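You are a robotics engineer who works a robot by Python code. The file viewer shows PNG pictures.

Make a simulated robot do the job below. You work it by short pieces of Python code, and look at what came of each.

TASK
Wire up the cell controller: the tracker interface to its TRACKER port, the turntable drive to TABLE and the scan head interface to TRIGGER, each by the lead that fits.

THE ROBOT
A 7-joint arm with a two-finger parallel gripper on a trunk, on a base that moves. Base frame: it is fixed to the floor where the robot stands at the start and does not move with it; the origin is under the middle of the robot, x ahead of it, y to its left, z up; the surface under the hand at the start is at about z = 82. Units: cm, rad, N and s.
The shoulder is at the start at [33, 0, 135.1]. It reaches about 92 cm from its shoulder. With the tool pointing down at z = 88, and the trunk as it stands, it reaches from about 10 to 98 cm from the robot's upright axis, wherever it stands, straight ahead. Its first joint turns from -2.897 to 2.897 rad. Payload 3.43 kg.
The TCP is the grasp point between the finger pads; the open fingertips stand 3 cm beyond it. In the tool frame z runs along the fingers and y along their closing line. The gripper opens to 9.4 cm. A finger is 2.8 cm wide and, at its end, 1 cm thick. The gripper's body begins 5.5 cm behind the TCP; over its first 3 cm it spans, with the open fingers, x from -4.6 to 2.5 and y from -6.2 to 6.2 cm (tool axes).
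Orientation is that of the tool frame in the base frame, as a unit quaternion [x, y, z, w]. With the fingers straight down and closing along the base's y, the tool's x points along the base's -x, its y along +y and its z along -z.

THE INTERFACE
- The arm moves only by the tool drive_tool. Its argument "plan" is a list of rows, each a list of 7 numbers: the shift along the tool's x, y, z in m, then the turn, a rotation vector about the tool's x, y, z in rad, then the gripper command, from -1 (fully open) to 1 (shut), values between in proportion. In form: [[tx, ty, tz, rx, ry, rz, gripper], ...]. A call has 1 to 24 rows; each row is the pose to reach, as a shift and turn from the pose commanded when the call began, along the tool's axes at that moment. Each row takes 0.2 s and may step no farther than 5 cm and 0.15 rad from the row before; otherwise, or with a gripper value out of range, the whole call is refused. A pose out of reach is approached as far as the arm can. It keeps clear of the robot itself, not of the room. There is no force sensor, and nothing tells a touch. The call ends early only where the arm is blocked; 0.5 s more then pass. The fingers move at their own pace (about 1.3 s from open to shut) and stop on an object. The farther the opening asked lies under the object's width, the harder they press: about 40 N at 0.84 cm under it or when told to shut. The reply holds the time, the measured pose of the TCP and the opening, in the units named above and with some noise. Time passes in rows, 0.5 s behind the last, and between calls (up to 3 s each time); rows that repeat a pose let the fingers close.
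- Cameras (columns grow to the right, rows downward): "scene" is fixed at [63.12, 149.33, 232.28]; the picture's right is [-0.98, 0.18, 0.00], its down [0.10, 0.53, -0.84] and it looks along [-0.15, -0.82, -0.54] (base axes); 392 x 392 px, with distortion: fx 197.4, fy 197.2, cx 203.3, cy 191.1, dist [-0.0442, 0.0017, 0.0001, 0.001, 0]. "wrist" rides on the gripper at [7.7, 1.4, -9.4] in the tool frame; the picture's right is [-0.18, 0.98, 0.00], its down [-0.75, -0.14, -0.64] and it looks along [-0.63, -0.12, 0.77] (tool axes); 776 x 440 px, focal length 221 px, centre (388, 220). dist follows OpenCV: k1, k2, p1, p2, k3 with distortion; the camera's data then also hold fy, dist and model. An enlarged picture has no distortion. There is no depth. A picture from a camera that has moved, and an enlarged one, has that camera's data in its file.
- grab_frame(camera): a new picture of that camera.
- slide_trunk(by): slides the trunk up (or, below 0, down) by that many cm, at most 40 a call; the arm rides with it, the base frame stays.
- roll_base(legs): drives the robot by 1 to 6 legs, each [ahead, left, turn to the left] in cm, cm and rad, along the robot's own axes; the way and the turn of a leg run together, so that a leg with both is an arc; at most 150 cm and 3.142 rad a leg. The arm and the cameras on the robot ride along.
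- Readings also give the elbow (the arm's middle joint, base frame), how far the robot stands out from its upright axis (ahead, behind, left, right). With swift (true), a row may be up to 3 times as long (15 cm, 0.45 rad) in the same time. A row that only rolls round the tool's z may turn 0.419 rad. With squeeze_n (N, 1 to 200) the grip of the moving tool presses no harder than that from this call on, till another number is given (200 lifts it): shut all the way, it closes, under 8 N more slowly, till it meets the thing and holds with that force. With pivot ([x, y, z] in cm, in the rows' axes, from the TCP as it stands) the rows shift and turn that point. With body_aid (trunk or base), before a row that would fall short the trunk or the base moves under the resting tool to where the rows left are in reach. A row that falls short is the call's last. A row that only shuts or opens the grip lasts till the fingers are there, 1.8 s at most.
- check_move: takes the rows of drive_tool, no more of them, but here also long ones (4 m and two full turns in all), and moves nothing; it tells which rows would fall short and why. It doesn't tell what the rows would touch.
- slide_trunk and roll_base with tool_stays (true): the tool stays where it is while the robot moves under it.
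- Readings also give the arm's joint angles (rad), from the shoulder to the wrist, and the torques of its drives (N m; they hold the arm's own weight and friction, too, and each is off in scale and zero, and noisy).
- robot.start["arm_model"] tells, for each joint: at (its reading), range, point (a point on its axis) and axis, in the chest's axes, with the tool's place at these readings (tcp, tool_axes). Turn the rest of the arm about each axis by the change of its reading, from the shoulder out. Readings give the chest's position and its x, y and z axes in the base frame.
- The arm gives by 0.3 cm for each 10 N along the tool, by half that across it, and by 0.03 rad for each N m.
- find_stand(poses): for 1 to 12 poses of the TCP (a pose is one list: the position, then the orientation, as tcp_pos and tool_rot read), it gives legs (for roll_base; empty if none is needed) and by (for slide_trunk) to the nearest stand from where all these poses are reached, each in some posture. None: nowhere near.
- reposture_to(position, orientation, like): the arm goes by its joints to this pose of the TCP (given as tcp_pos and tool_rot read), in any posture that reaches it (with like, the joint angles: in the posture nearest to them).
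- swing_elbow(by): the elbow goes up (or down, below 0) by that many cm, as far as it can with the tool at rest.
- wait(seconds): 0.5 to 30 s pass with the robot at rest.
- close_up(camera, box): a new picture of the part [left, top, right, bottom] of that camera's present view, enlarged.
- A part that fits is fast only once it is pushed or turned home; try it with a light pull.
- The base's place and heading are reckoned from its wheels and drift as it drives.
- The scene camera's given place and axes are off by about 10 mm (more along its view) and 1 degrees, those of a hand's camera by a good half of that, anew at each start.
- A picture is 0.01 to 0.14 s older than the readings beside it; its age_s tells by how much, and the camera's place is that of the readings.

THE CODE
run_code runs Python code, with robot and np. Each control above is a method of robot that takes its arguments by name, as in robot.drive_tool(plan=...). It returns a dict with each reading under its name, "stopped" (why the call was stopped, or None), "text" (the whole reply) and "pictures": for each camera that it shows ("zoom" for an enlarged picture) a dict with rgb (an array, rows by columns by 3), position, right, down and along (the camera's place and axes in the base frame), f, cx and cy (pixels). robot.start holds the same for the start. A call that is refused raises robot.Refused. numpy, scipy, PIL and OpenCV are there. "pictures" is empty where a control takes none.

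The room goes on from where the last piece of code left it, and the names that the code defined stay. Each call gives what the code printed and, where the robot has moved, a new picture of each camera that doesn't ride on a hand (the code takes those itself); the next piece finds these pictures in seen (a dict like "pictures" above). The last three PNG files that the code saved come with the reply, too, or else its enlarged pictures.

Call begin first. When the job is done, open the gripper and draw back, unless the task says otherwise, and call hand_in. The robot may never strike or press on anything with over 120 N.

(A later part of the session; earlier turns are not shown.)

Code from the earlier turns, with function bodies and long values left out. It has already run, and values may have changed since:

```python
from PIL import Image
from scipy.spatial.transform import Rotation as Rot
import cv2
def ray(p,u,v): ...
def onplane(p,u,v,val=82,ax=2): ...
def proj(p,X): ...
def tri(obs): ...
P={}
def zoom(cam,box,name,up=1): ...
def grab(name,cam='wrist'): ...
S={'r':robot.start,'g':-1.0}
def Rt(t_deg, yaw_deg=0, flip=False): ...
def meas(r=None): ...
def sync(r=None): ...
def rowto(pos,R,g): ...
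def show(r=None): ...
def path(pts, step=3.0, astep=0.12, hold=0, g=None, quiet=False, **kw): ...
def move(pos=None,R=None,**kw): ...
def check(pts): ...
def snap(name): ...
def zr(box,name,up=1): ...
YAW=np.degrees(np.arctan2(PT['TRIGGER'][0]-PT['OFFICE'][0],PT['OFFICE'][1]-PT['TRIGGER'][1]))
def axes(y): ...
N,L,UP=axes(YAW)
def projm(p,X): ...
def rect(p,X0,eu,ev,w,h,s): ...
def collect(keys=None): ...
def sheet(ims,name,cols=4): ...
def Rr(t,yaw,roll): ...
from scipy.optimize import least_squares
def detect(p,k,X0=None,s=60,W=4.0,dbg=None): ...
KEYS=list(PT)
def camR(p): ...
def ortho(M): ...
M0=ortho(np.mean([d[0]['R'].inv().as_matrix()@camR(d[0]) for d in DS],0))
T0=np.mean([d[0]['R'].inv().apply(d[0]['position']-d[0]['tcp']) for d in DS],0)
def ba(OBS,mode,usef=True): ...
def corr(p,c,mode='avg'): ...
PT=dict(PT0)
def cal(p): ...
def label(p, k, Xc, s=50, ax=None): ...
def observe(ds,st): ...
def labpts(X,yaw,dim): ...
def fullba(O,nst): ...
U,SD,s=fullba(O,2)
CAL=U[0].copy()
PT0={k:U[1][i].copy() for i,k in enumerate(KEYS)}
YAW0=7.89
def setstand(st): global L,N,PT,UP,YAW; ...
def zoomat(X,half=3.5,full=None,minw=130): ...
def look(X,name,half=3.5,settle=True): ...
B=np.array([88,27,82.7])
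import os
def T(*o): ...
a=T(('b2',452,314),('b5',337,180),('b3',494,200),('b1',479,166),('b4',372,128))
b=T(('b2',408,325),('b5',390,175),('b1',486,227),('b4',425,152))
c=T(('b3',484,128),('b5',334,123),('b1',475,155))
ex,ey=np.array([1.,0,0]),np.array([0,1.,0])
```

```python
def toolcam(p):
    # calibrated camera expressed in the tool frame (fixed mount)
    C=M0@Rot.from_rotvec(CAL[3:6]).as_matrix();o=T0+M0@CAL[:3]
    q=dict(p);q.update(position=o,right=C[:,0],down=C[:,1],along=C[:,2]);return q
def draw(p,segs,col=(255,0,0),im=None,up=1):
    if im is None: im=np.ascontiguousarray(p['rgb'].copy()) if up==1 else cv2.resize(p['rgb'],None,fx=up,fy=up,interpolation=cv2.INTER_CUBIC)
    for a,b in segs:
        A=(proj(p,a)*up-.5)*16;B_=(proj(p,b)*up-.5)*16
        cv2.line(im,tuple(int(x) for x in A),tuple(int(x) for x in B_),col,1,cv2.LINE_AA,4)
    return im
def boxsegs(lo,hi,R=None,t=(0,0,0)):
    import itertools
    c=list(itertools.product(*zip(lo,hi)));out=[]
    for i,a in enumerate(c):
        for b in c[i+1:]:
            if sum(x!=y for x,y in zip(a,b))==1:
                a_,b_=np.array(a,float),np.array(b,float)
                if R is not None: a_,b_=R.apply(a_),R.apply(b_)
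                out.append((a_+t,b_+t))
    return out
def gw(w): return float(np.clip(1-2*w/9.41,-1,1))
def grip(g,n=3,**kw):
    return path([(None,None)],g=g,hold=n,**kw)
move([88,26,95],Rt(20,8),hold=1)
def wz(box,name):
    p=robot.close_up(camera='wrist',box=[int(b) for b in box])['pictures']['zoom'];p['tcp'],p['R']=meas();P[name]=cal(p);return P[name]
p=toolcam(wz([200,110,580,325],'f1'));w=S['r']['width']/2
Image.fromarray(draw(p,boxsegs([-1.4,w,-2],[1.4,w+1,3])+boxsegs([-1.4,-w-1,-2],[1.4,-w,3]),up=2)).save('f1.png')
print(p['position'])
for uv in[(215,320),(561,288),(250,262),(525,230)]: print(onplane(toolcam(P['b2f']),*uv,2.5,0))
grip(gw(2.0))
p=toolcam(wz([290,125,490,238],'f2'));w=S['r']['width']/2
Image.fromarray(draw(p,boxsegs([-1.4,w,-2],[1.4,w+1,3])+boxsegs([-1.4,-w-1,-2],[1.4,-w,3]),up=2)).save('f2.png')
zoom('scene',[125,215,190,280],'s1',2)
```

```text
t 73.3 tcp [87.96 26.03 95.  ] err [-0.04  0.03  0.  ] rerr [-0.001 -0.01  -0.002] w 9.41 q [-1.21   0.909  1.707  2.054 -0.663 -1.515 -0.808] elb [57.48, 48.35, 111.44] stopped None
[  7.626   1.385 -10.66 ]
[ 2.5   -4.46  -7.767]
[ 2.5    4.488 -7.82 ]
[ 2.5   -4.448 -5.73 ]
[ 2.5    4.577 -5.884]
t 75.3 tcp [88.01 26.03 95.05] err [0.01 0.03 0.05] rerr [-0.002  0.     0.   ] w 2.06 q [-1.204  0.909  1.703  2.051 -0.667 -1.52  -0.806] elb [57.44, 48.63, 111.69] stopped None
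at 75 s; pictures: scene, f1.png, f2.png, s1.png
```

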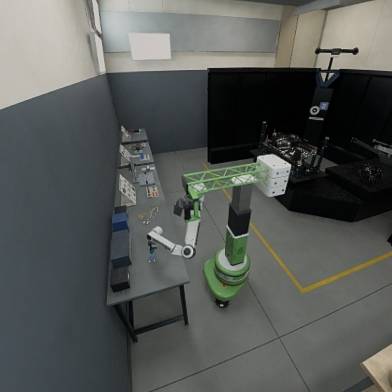

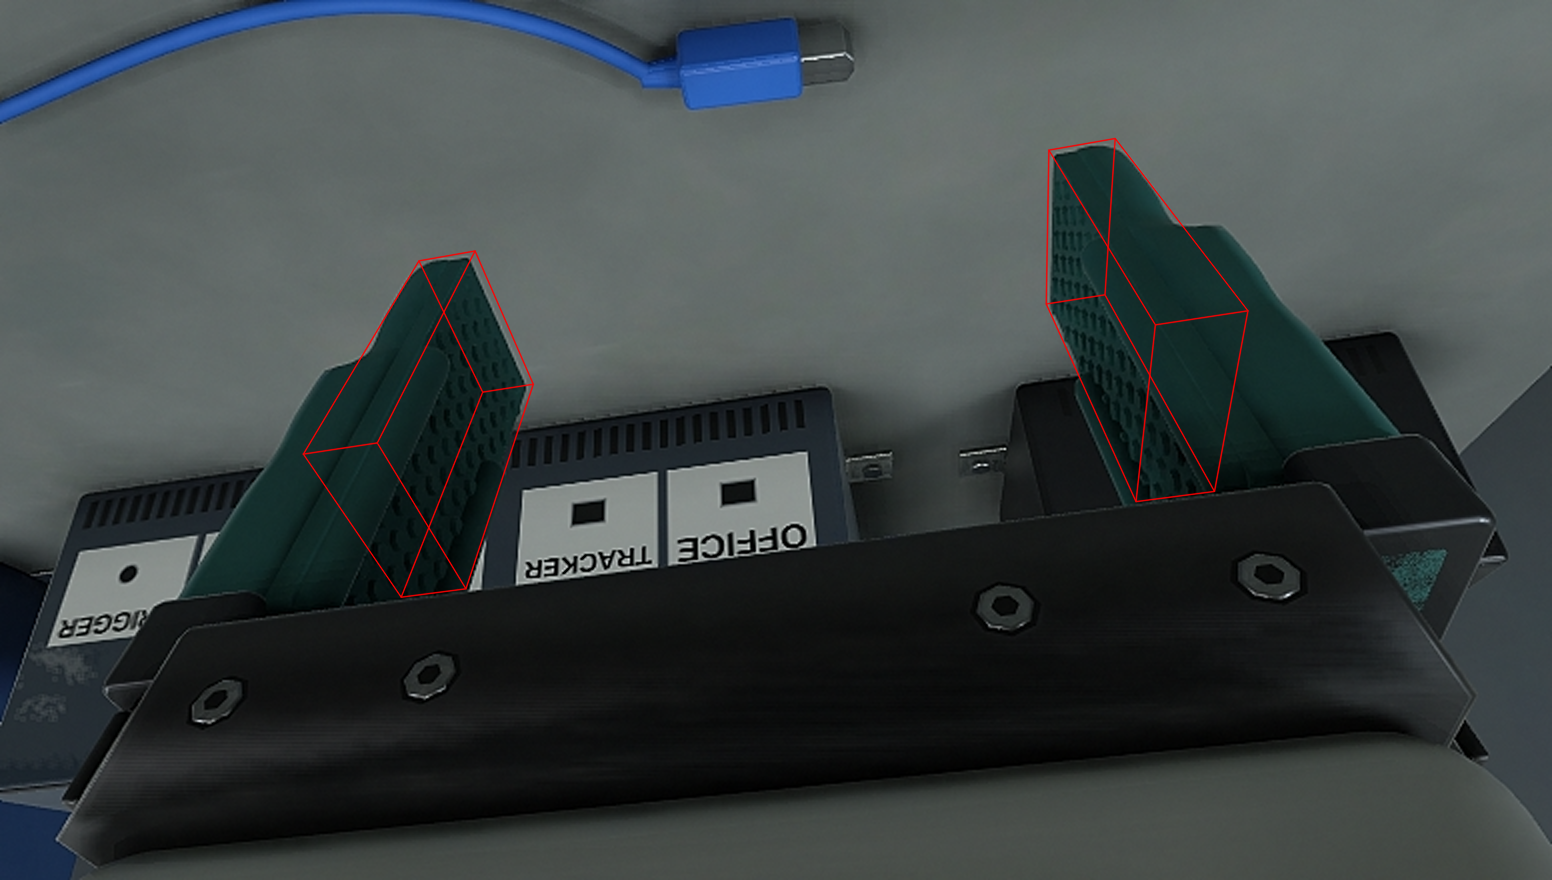

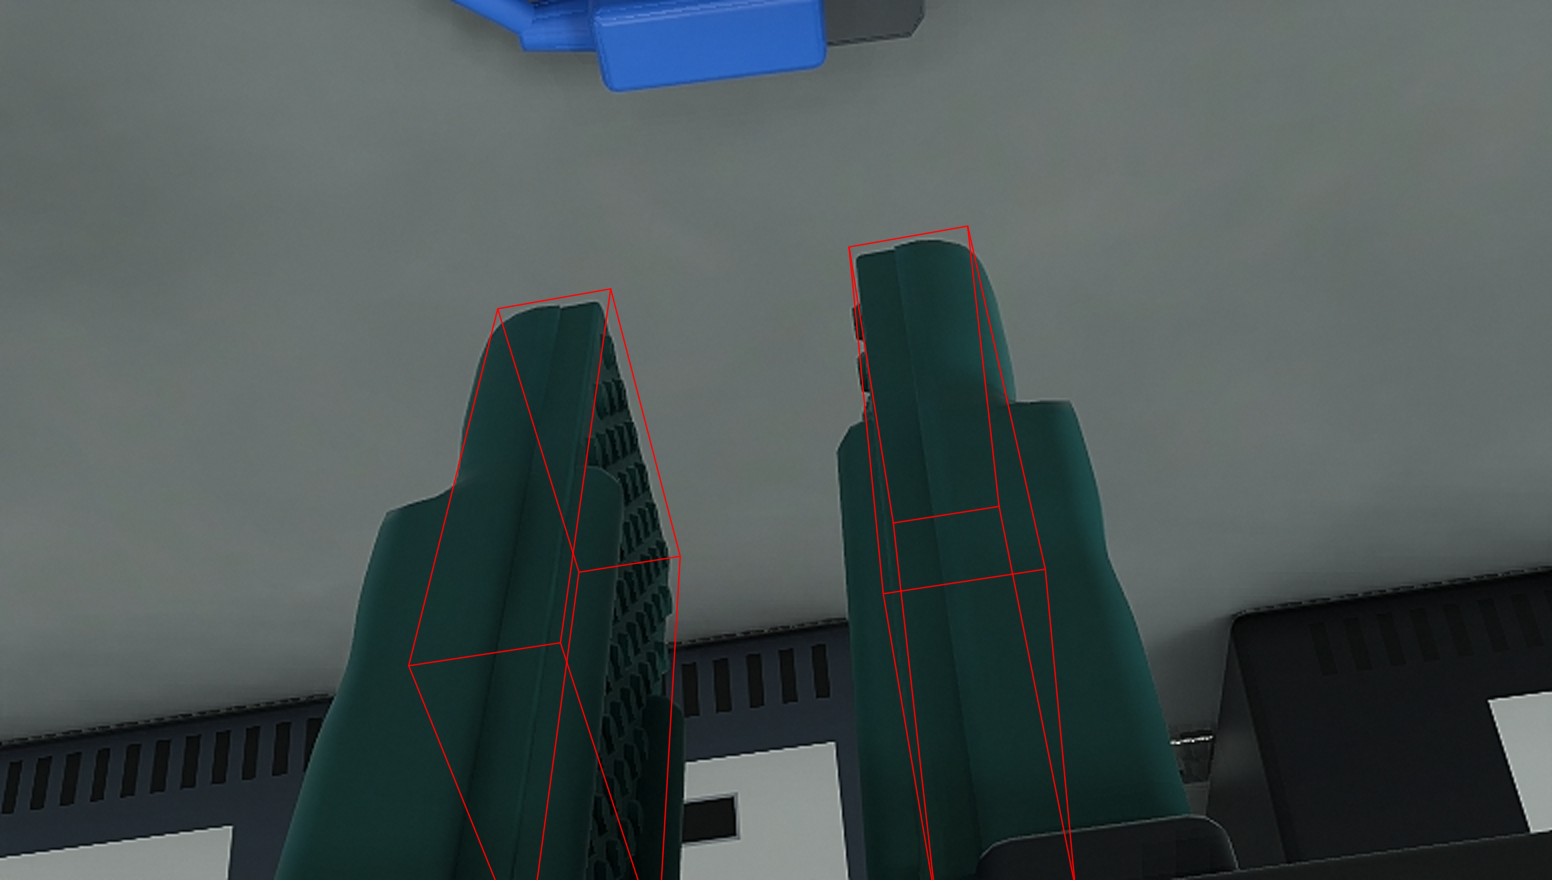

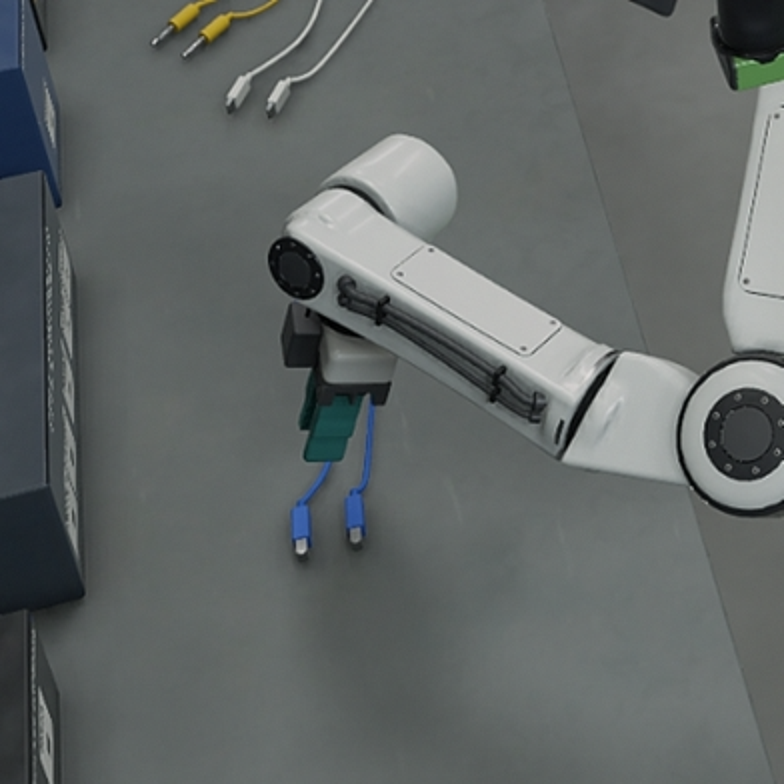

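```python
ZT=82.05
def servo(pos,R,n=1,**kw):
    # go there, then trim by the reading
    r=move(pos,R,hold=1,quiet=True,**kw)
    return r
def relcorr():
    p,R=meas();return p-S['pos']
cA=np.array([87.82,25.8]);hA=92.7
n_,l_,_=axes(hA)   # l_ = left of the plug heading = -x
W=5.0
grip(gw(W),n=1)
pad0=np.r_[cA,0]-l_*(0.65+0.7)   # right pad 0.7 cm off the plug's face
tc=pad0+l_*W/2
move([tc[0],tc[1],91],Rt(0,hA),hold=1)
move([tc[0],tc[1],ZT+3+2.4],None,step=1.5,hold=1)
p=wz([250,60,530,219],'t1');Image.fromarray(p['rgb']).save('t1.png')
```

```text
t 76.5 tcp [88.08 26.1  95.01] err [0.08 0.1  0.01] rerr [-0.002  0.     0.   ] w 4.93 q [-1.204  0.909  1.703  2.049 -0.667 -1.52  -0.806] elb [57.44, 48.48, 112.01] stopped None
t 79.6 tcp [86.69 25.69 90.95] err [ 0.019 -0.056 -0.05 ] rerr [ 0.004 -0.004  0.001] w 4.93 q [-1.121  0.614  1.429  1.829 -0.634 -1.861 -1.965] elb [57.72, 40.9, 104.81] stopped None
t 81.0 tcp [86.79 25.85 87.64] err [0.119 0.104 0.19 ] rerr [ 0.003 -0.003 -0.002] w 4.93 q [-1.15   0.576  1.473  1.768 -0.585 -1.787 -1.922] elb [56.82, 39.94, 104.04] stopped None
at 81 s; pictures: scene, t1.png
```

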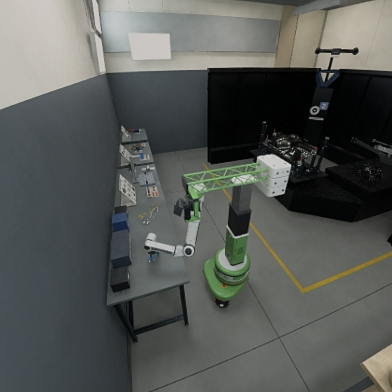

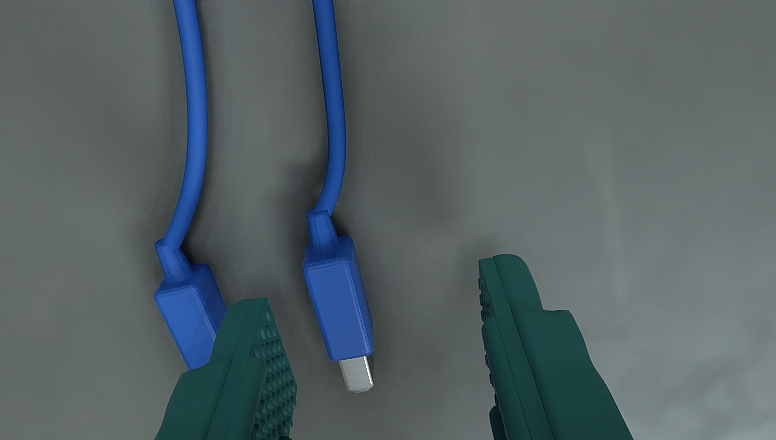

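```python
def tiparc(c,h,side,thick,tall,hc,W,R,endth=70,extra=0.5,dz=0.0):
    # side=+1: tip toward the plug's left. returns TCP waypoints
    n_,l_,_=axes(h);d=l_*side;piv=np.r_[c[:2],ZT]+d*thick/2
    rad=np.hypot(thick,hc);a0=np.arctan2(thick,hc)
    pads=[piv-d*(thick+0.6)+UP*hc,piv-d*(thick+0.1)+UP*hc]
    for th in np.radians(np.arange(0,endth+1,7)): pads.append(piv-d*rad*np.sin(a0-th)+UP*rad*np.cos(a0-th))
    pads.append(pads[-1]+d*extra)
    return [(q+d*W/2+UP*(3+dz),R) for q in pads]
wp=tiparc(cA,hA,1,1.3,1.6,1.15,4.93,Rt(0,hA),dz=-0.1)
path(wp[:1],step=0.5,hold=1)
ims=[wz([280,90,480,203],'t1')['rgb']]
path(wp[1:7],step=0.2,hold=0);ims.append(wz([280,90,480,203],'t2')['rgb'])
path(wp[7:],step=0.2,hold=0);ims.append(wz([280,90,480,203],'t3')['rgb'])
move(S['pos']+[0,0,3],step=1,hold=2);ims.append(wz([280,40,480,153],'t4')['rgb'])
sheet(ims,'sh',2)
```

```text
t 81.9 tcp [86.63 25.94 86.3 ] err [0.024 0.197 0.2  ] rerr [ 0.003 -0.003 -0.002] w 4.93 q [-1.161  0.576  1.497  1.74  -0.579 -1.751 -1.916] elb [56.63, 39.68, 104.14] stopped None
t 84.6 tcp [85.28 25.78 86.67] err [-0.036  0.098  0.094] rerr [ 0.003 -0.003 -0.002] w 4.93 q [-1.218  0.565  1.541  1.792 -0.572 -1.772 -1.922] elb [55.25, 39.64, 103.49] stopped None
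t 88.0 tcp [83.55 25.7  86.77] err [-0.024  0.1    0.205] rerr [ 0.003 -0.003 -0.002] w 4.93 q [-1.299  0.555  1.607  1.847 -0.564 -1.784 -1.927] elb [53.71, 39.96, 103.39] stopped None
t 89.1 tcp [83.65 25.65 89.74] err [0.076 0.05  0.175] rerr [ 0.003 -0.003 -0.002] w 4.93 q [-1.253  0.611  1.576  1.897 -0.63  -1.833 -1.988] elb [54.67, 41.28, 104.66] stopped None
at 89 s; pictures: scene, sh.png
```

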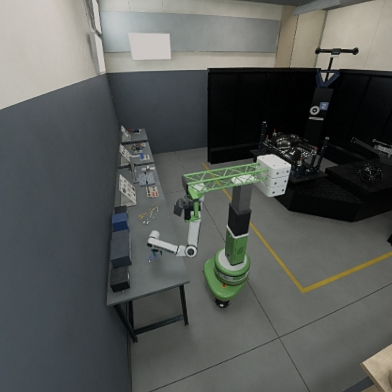

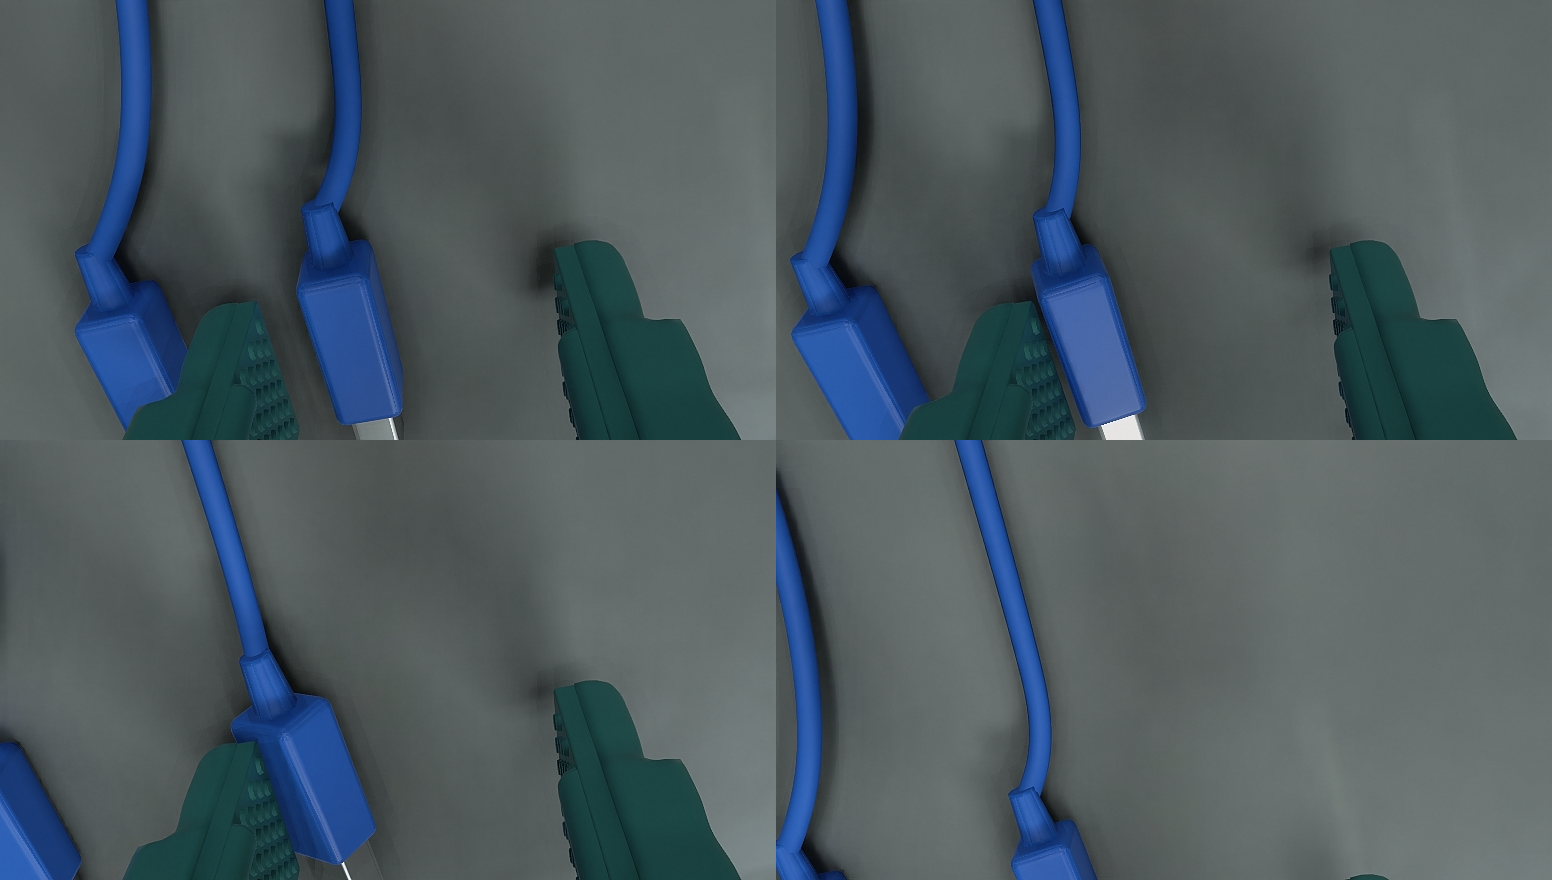

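```python
p=look([87.5,25.5,82.8],'t5',4)
os.remove('_f.png')
sheet([rect(P[n],np.array([87.5,25.5,83.6]),-ey,ex,8,8,60) for n in('b2','t5')],'sh',2)
```

```text
at 90 s; pictures: scene, t5.png, sh.png
```

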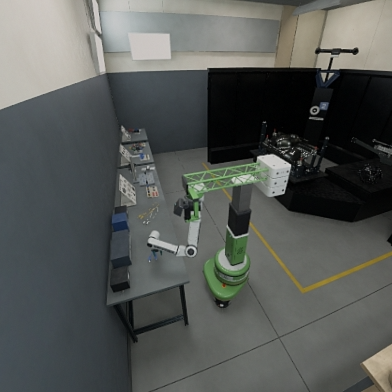

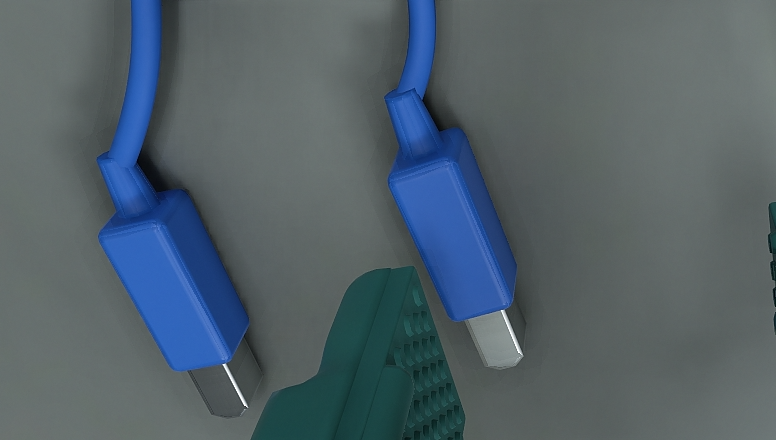

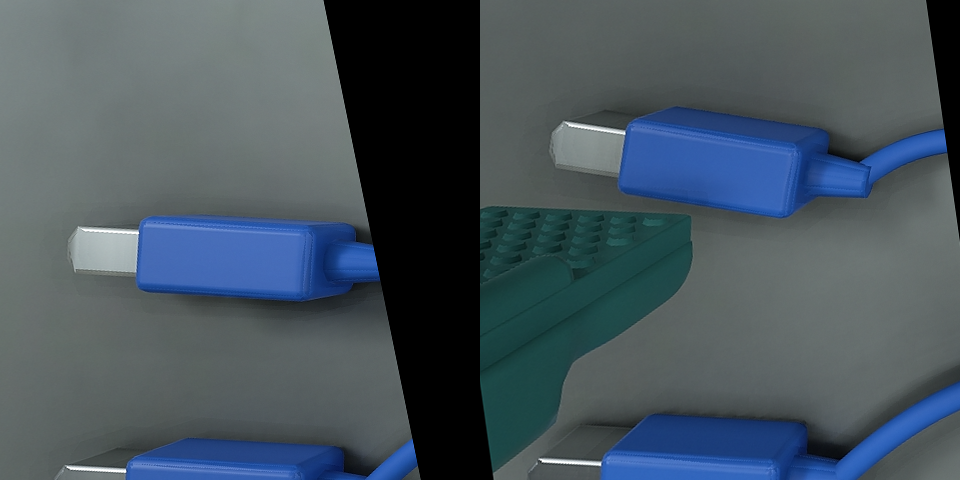

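```python
BLUE=dict(bl=3.0,bw=1.6,bt=1.3,nl=1.4,nw=1.17,nt=0.8)
def plugsegs(m,R,t):
    return boxsegs([-m['bl'],-m['bw']/2,-m['bt']/2],[0,m['bw']/2,m['bt']/2],R,t)+boxsegs([0,-m['nw']/2,-m['nt']/2],[m['nl'],m['nw']/2,m['nt']/2],R,t)
def pR(h,pitch,roll): return Rot.from_euler('ZYX',[h,pitch,roll],degrees=True)
def fitpose(obs,x0,prior=None):
    # obs: (pic, model point, (u,v)); x=(x,y,z,heading,pitch,roll)
    def res(x):
        R=pR(*x[3:]);o=[(proj(p,R.apply(np.array(m,float))+x[:3])-uv)/2 for p,m,uv in obs]
        if prior is not None: o.append((x-x0)/prior)
        return np.concatenate(o)
    s=least_squares(res,np.array(x0,float));print('fit',s.x,'res',np.round(s.fun*2,1));return s.x
for roll0,pts in((-150,[(-3,-.8,.65),(-3,-.8,-.65),(-3,.8,-.65)]),):
    pass
# upright = roll 90 (model +y is up); tipping left makes the roll smaller
p=P['t3'];k=.95
obs=[(p,(-3,-.8*k,.65*k),(232,284)),(p,(-3,.8*k,.65*k),(283,292)),(p,(-3,.8*k,-.65*k),(335,260)),(p,(0,.8*k,.65*k),(340,423)),(p,(0,.8*k,-.65*k),(375,392))]
x=fitpose(obs,np.array([85.5,27.3,83,95,0,30.]),np.array([3,3,.2,30,10,90]))
Image.fromarray(draw(p,plugsegs(BLUE,pR(*x[3:]),x[:3]),up=2)).save('o.png')
move([86,18,100],Rt(0,hA),hold=1);snap('top');
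```

```text
fit [85.548 27.477 82.572 96.252  1.042 39.117] res [-0.7 -1.7  2.7  0.8 -2.9 -2.2 -1.8  4.2  2.7 -0.4  0.   0.1 -4.3  0.1  0.2  0.2]
t 91.4 tcp [86.03 18.14 99.87] err [ 0.03  0.14 -0.13] rerr [ 0.003 -0.003 -0.002] w 4.93 q [-0.846  0.997  1.532  1.941 -1.033 -1.799 -2.494] elb [67.55, 45.24, 114.99] stopped None
at 91 s; pictures: scene, o.png, top.png
```

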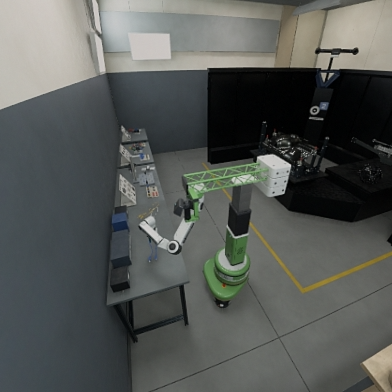

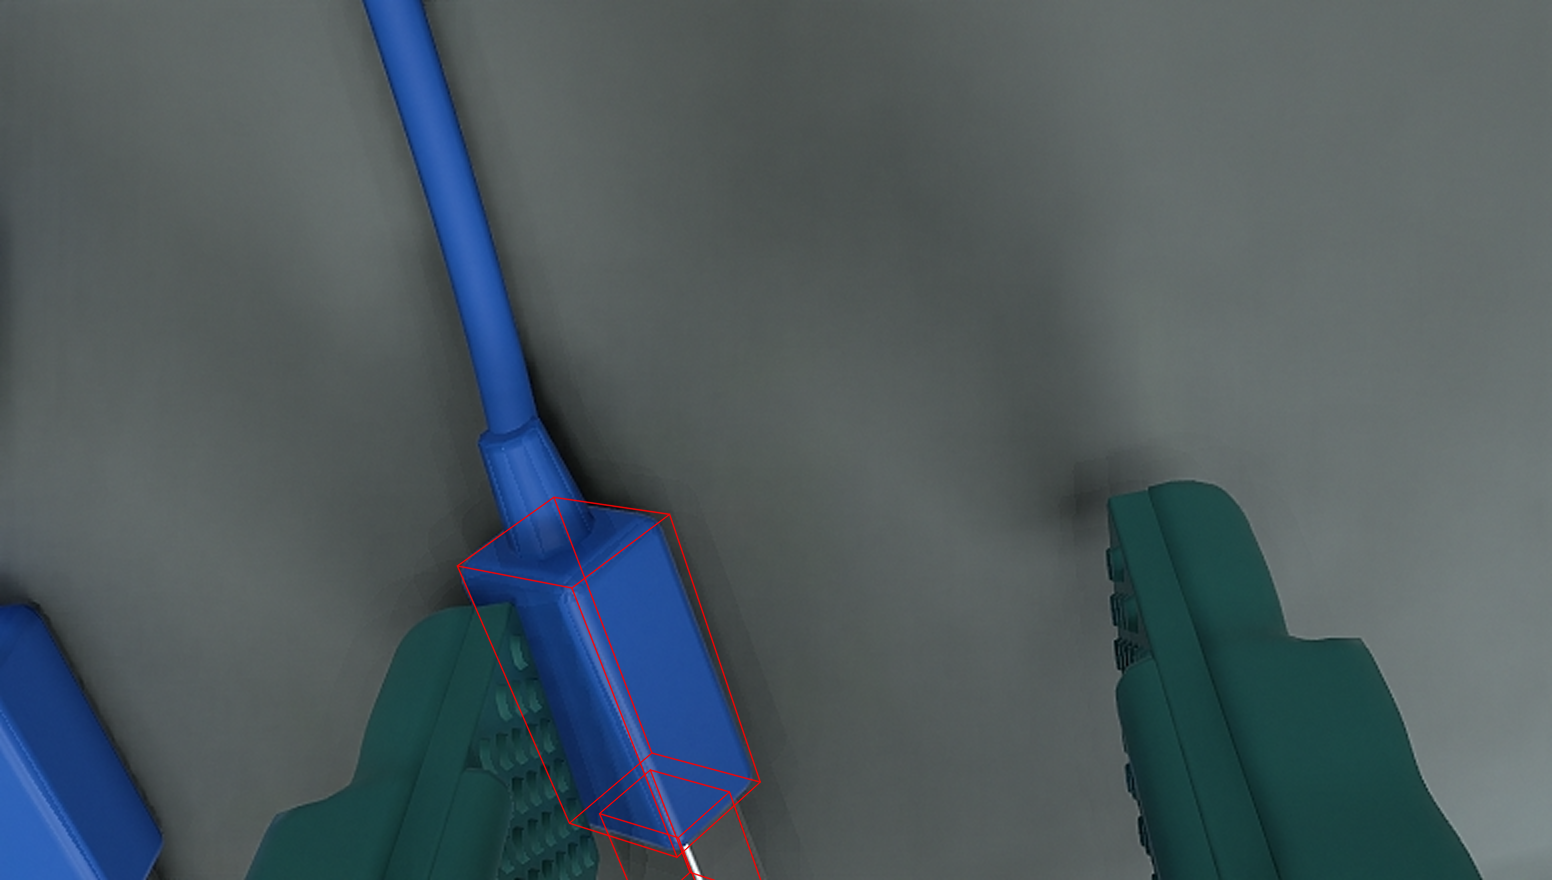

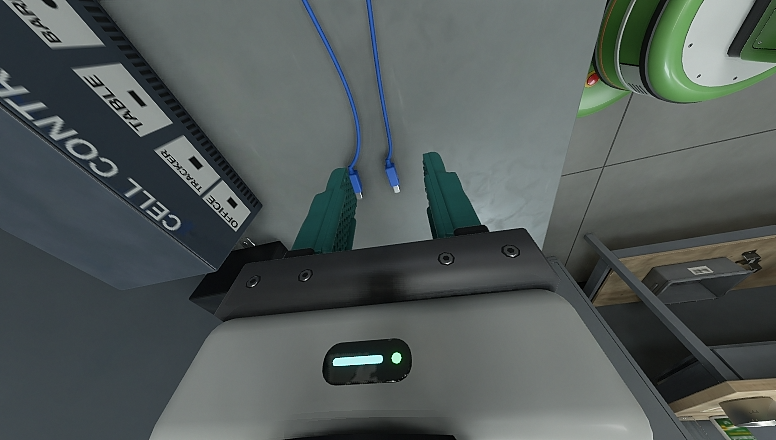

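```python
cA=np.array([86.3,25.75]);hA=97.5
wp=tiparc(cA,hA,1,1.3,1.6,1.15,4.93,Rt(0,hA),dz=-0.1)
move(wp[0][0]+[0,0,4],wp[0][1],hold=1)
path(wp[:1],step=0.8,hold=1)
ims=[wz([280,90,480,203],'t1')['rgb']]
path(wp[1:8],step=0.2,hold=0);ims.append(wz([280,90,480,203],'t2')['rgb'])
path(wp[8:],step=0.2,hold=0);ims.append(wz([280,100,480,213],'t3')['rgb'])
sheet(ims,'sh',2)
```

```text
t 92.8 tcp [84.87 25.53 90.19] err [-0.225 -0.061  0.09 ] rerr [ 0.002 -0.001 -0.004] w 4.93 q [-1.103  0.92   1.735  1.824 -0.901 -1.597 -2.327] elb [60.38, 47.56, 112.25] stopped None
t 94.2 tcp [85.02 25.79 86.17] err [-0.075  0.199  0.07 ] rerr [ 0.003 -0.003 -0.004] w 4.93 q [-1.112  0.885  1.784  1.744 -0.857 -1.52  -2.285] elb [59.91, 46.72, 110.9] stopped None
t 97.3 tcp [83.68 25.51 86.71] err [0.067 0.114 0.072] rerr [ 0.003 -0.003 -0.004] w 4.93 q [-1.145  0.885  1.805  1.798 -0.85  -1.539 -2.307] elb [58.83, 47.03, 110.65] stopped None
t 100.3 tcp [82.04 25.4  86.57] err [-0.045  0.205  0.005] rerr [ 0.002 -0.004 -0.004] w 4.93 q [-1.183  0.887  1.85   1.841 -0.838 -1.532 -2.33 ] elb [57.7, 47.56, 110.59] stopped None
at 100 s; pictures: scene, sh.png
```

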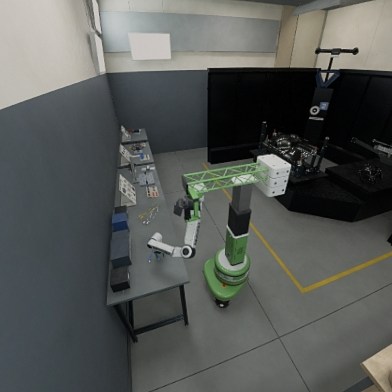

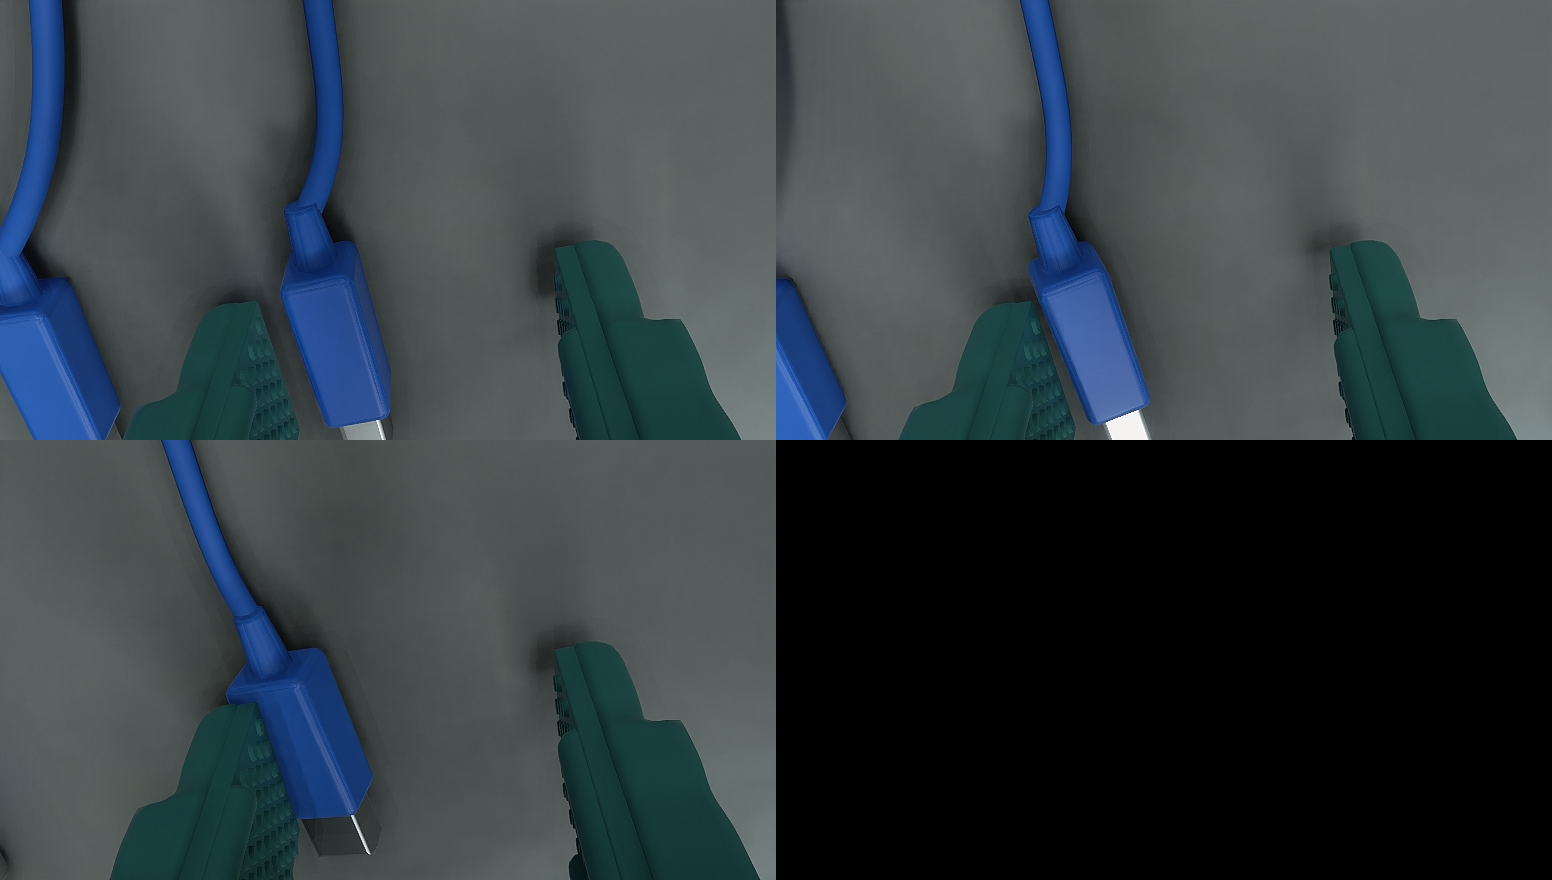

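```python
n_,l_,_=axes(hA)
p0=S['pos'].copy()
move(np.r_[(p0+l_*0.35)[:2],ZT+3+1.2],step=0.08,hold=2);ims=[wz([280,100,480,213],'t1')['rgb']]
S['r']=robot.wait(seconds=3)
move(S['pos']+[0,0,0.4],step=0.08,hold=2);ims.append(wz([280,100,480,213],'t2')['rgb'])
move(S['pos']+[0,0,0.4],step=0.08,hold=2);ims.append(wz([280,100,480,213],'t3')['rgb'])
sheet(ims,'sh',2)
```

```text
t 102.2 tcp [81.83 25.23 86.3 ] err [0.092 0.081 0.05 ] rerr [ 0.002 -0.004 -0.004] w 4.93 q [-1.192  0.883  1.861  1.847 -0.831 -1.531 -2.332] elb [57.42, 47.4, 110.87] stopped None
t 106.9 tcp [81.82 25.04 86.61] err [ 0.082 -0.109 -0.04 ] rerr [ 0.003 -0.003 -0.004] w 4.93 q [-1.189  0.885  1.855  1.852 -0.834 -1.539 -2.335] elb [57.73, 47.53, 110.66] stopped None
t 108.6 tcp [81.88 25.09 87.1 ] err [ 0.142 -0.059  0.05 ] rerr [ 0.003 -0.003 -0.004] w 4.93 q [-1.187  0.888  1.847  1.862 -0.84  -1.55  -2.34 ] elb [57.75, 47.73, 111.11] stopped None
at 109 s; pictures: scene, sh.png
```

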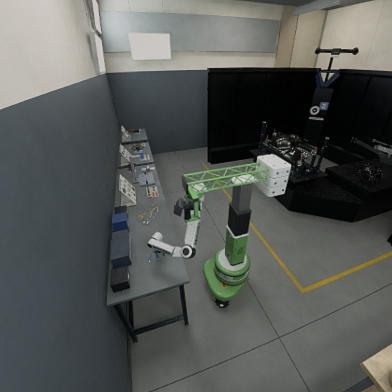

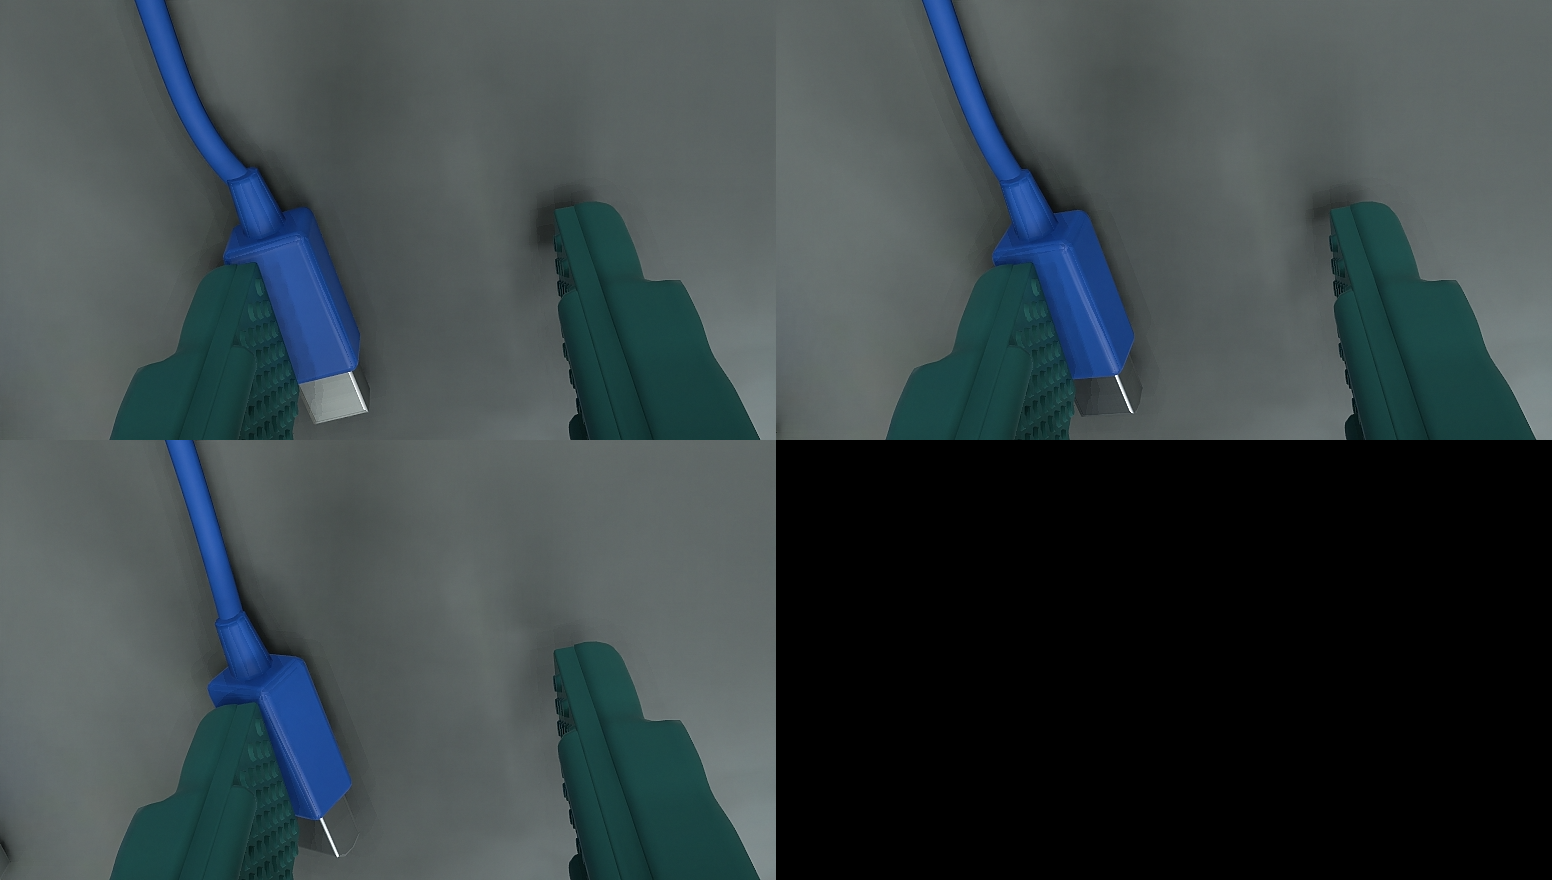

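```python
def snap(name,save=True):
    p=robot.grab_frame(camera='wrist')['pictures']['wrist'];P[name]=p
    if save: Image.fromarray(p['rgb']).save(name+'.png')
    p['tcp'],p['R']=meas();return p
def zoomat(X,half=3.5,full=None,minw=130):
    if full is None: full=snap('_f',False)
    if 'R' not in full: full['tcp'],full['R']=meas()
    fc=cal(full)
    uv=proj(fc,X);d=(np.array(X)-fc['position'])@fc['along']
    if d<1 or not(8<uv[0]<768 and 8<uv[1]<432): return None
    h=max(minw*440/776,2*half*full['f']/d);w=h*776/440
    w=min(w,776);h=min(h,440)
    l=np.clip(uv[0]-w/2,0,776-w);t=np.clip(uv[1]-h/2,0,440-h)
    p=robot.close_up(camera='wrist',box=[int(l),int(t),int(l+w),int(t+h)])['pictures']['zoom']
    p['tcp'],p['R']=meas();p['q']=np.array(S['r']['joint angles']);return p
def topview(p,c,z,W=8,s=80,h=90,grid=True):
    # map view: heading h points up; grid labels in world cm for h=90 (x right, y up)
    n_,l_,_=axes(h);im=rect(p,np.array([c[0],c[1],z]),-l_,-n_,W,W,s).copy()
    if grid:
        for i in range(-int(W/2),int(W/2)+1):
            a=int((i+W/2)*s)
            for j in range(-int(W/2),int(W/2)+1):
                b=int((j+W/2)*s);cv2.drawMarker(im,(a,b),(255,60,60),cv2.MARKER_CROSS,14 if i==0 and j==0 else 5,1)
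    return im
move(S['pos']+[0,0,2],step=0.5,hold=1,quiet=True)
move([85,25,91],Rt(0,hA),hold=1)
p=look([85,24,82.8],'t5',5)
Image.fromarray(topview(p,(85,24),83.6,10,80)).save('o.png')
```

```text
t 110.6 tcp [85.1  24.97 91.19] err [ 0.1  -0.03  0.19] rerr [ 0.003 -0.003 -0.004] w 4.93 q [-1.084  0.929  1.712  1.841 -0.915 -1.623 -2.344] elb [60.84, 47.64, 112.32] stopped None
at 111 s; pictures: scene, t5.png, o.png
```

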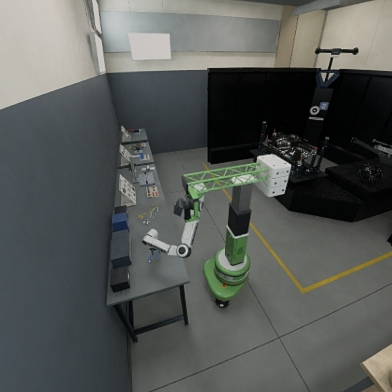

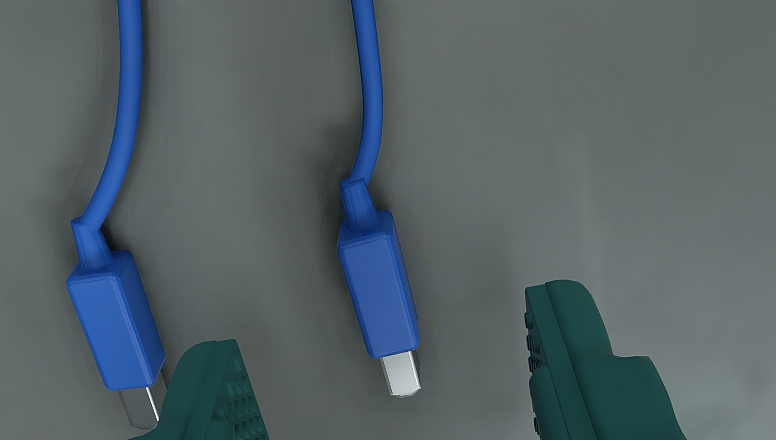

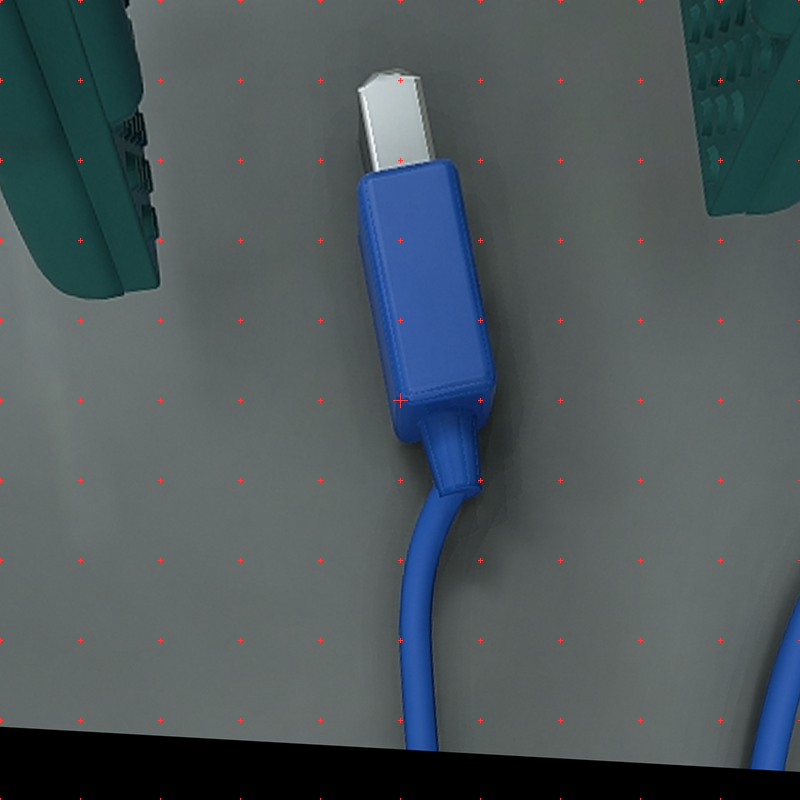

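```python
cA=np.array([85.33,25.5]);hA=98.8
grip(gw(3.0),n=1);W=S['r']['width']
wp=tiparc(cA,hA,-1,1.3,1.6,1.15,W,Rt(0,hA),dz=-0.1)
move(wp[0][0]+[0,0,3],wp[0][1],hold=1)
path(wp[:1],step=0.8,hold=1)
bx=[300,100,500,213]
ims=[wz(bx,'t1')['rgb']]
path(wp[1:8],step=0.2,hold=0);ims.append(wz(bx,'t2')['rgb'])
path(wp[8:],step=0.2,hold=0);ims.append(wz(bx,'t3')['rgb'])
sheet(ims,'sh',2)
```

```text
t 112.1 tcp [85.05 24.94 91.2 ] err [ 0.05 -0.06  0.2 ] rerr [ 0.003 -0.003 -0.004] w 3.04 q [-1.089  0.927  1.716  1.843 -0.911 -1.621 -2.344] elb [60.71, 47.35, 112.34] stopped None
t 112.8 tcp [85.71 25.49 89.06] err [ 0.113 -0.051 -0.04 ] rerr [0.003 0.    0.005] w 3.04 q [-1.091  0.901  1.724  1.782 -0.883 -1.587 -2.328] elb [60.55, 47.01, 111.6] stopped None
t 114.1 tcp [85.86 25.54 86.05] err [ 0.263 -0.001 -0.05 ] rerr [ 0.004 -0.001  0.005] w 3.04 q [-1.091  0.876  1.759  1.719 -0.852 -1.524 -2.304] elb [60.11, 46.45, 110.54] stopped None
t 117.2 tcp [87.24 25.61 86.67] err [ 0.166 -0.16   0.032] rerr [ 0.004 -0.001  0.005] w 3.04 q [-1.052  0.881  1.717  1.686 -0.866 -1.532 -2.286] elb [61.25, 46.01, 111.11] stopped None
t 120.1 tcp [88.75 26.03 86.61] err [0.153 0.024 0.045] rerr [0.003 0.    0.002] w 3.08 q [-1.009  0.894  1.691  1.627 -0.885 -1.513 -2.267] elb [62.49, 45.39, 111.39] stopped None
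at 120 s; pictures: scene, sh.png
```

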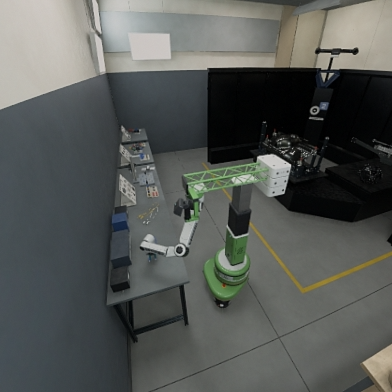

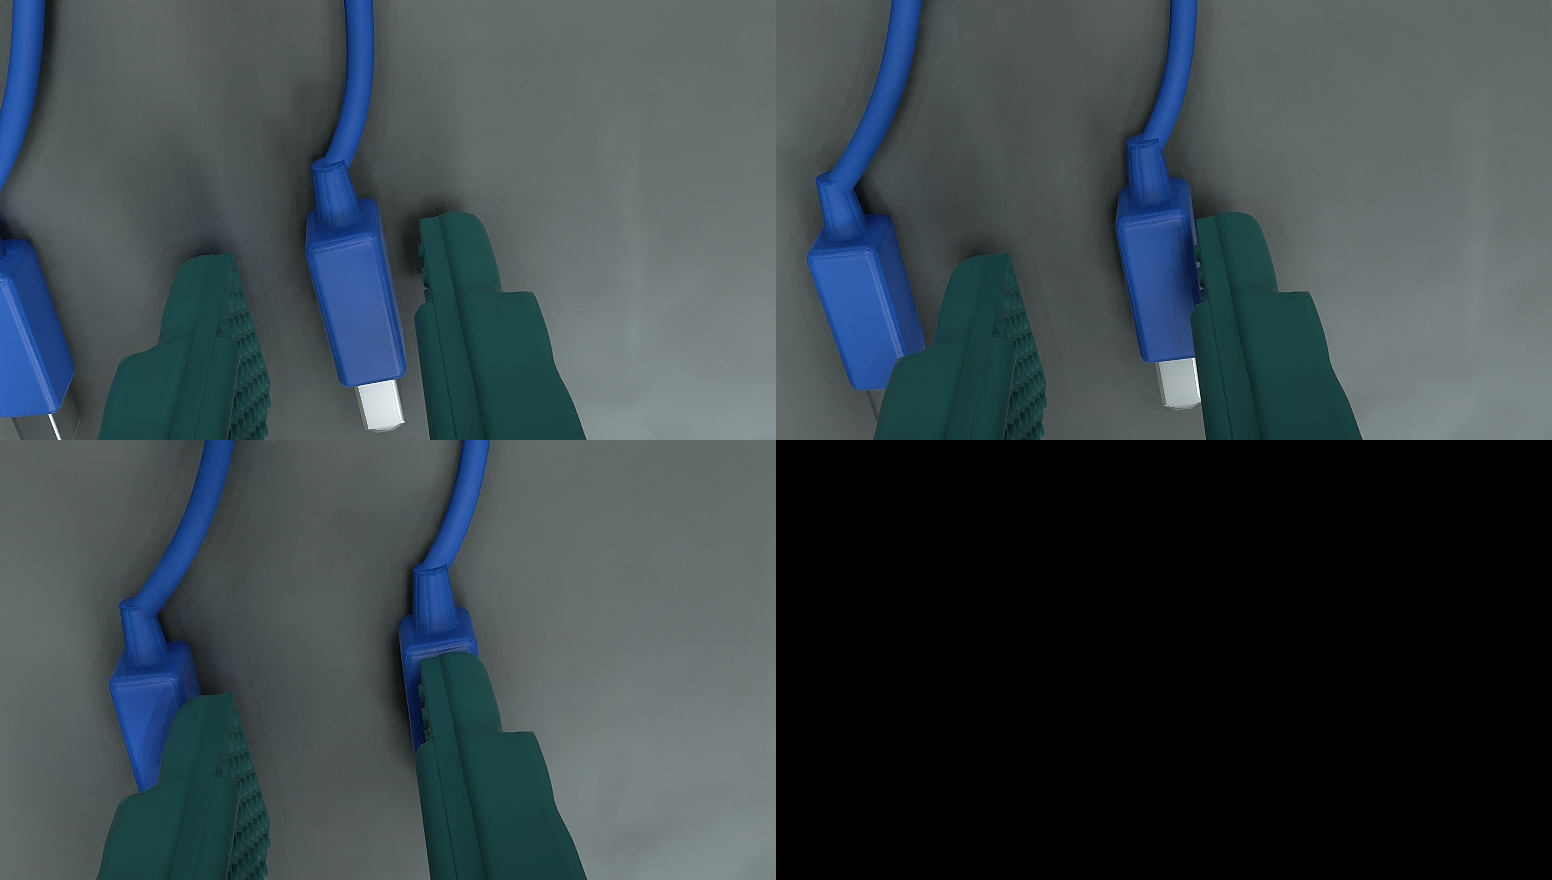

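```python
move(S['pos']+[0,0,2],step=0.5,hold=1,quiet=True)
grip(gw(4.5),n=1)
move([87,25,92],Rt(0,hA),hold=1)
p=look([88,24,82.8],'t5',5)
Image.fromarray(topview(p,(88,24),83.6,10,80)).save('o.png')
```

```text
t 122.5 tcp [88.57 25.97 88.6 ] err [-0.027 -0.036  0.035] rerr [ 0.004 -0.001  0.005] w 4.46 q [-1.016  0.911  1.67   1.672 -0.901 -1.555 -2.283] elb [62.45, 46.19, 112.16] stopped None
t 123.3 tcp [86.73 25.07 92.04] err [-0.27  0.07  0.04] rerr [ 0.004 -0.001  0.005] w 4.46 q [-1.038  0.942  1.667  1.801 -0.934 -1.63  -2.361] elb [62.22, 47.51, 112.76] stopped None
at 124 s; pictures: scene, t5.png, o.png
```

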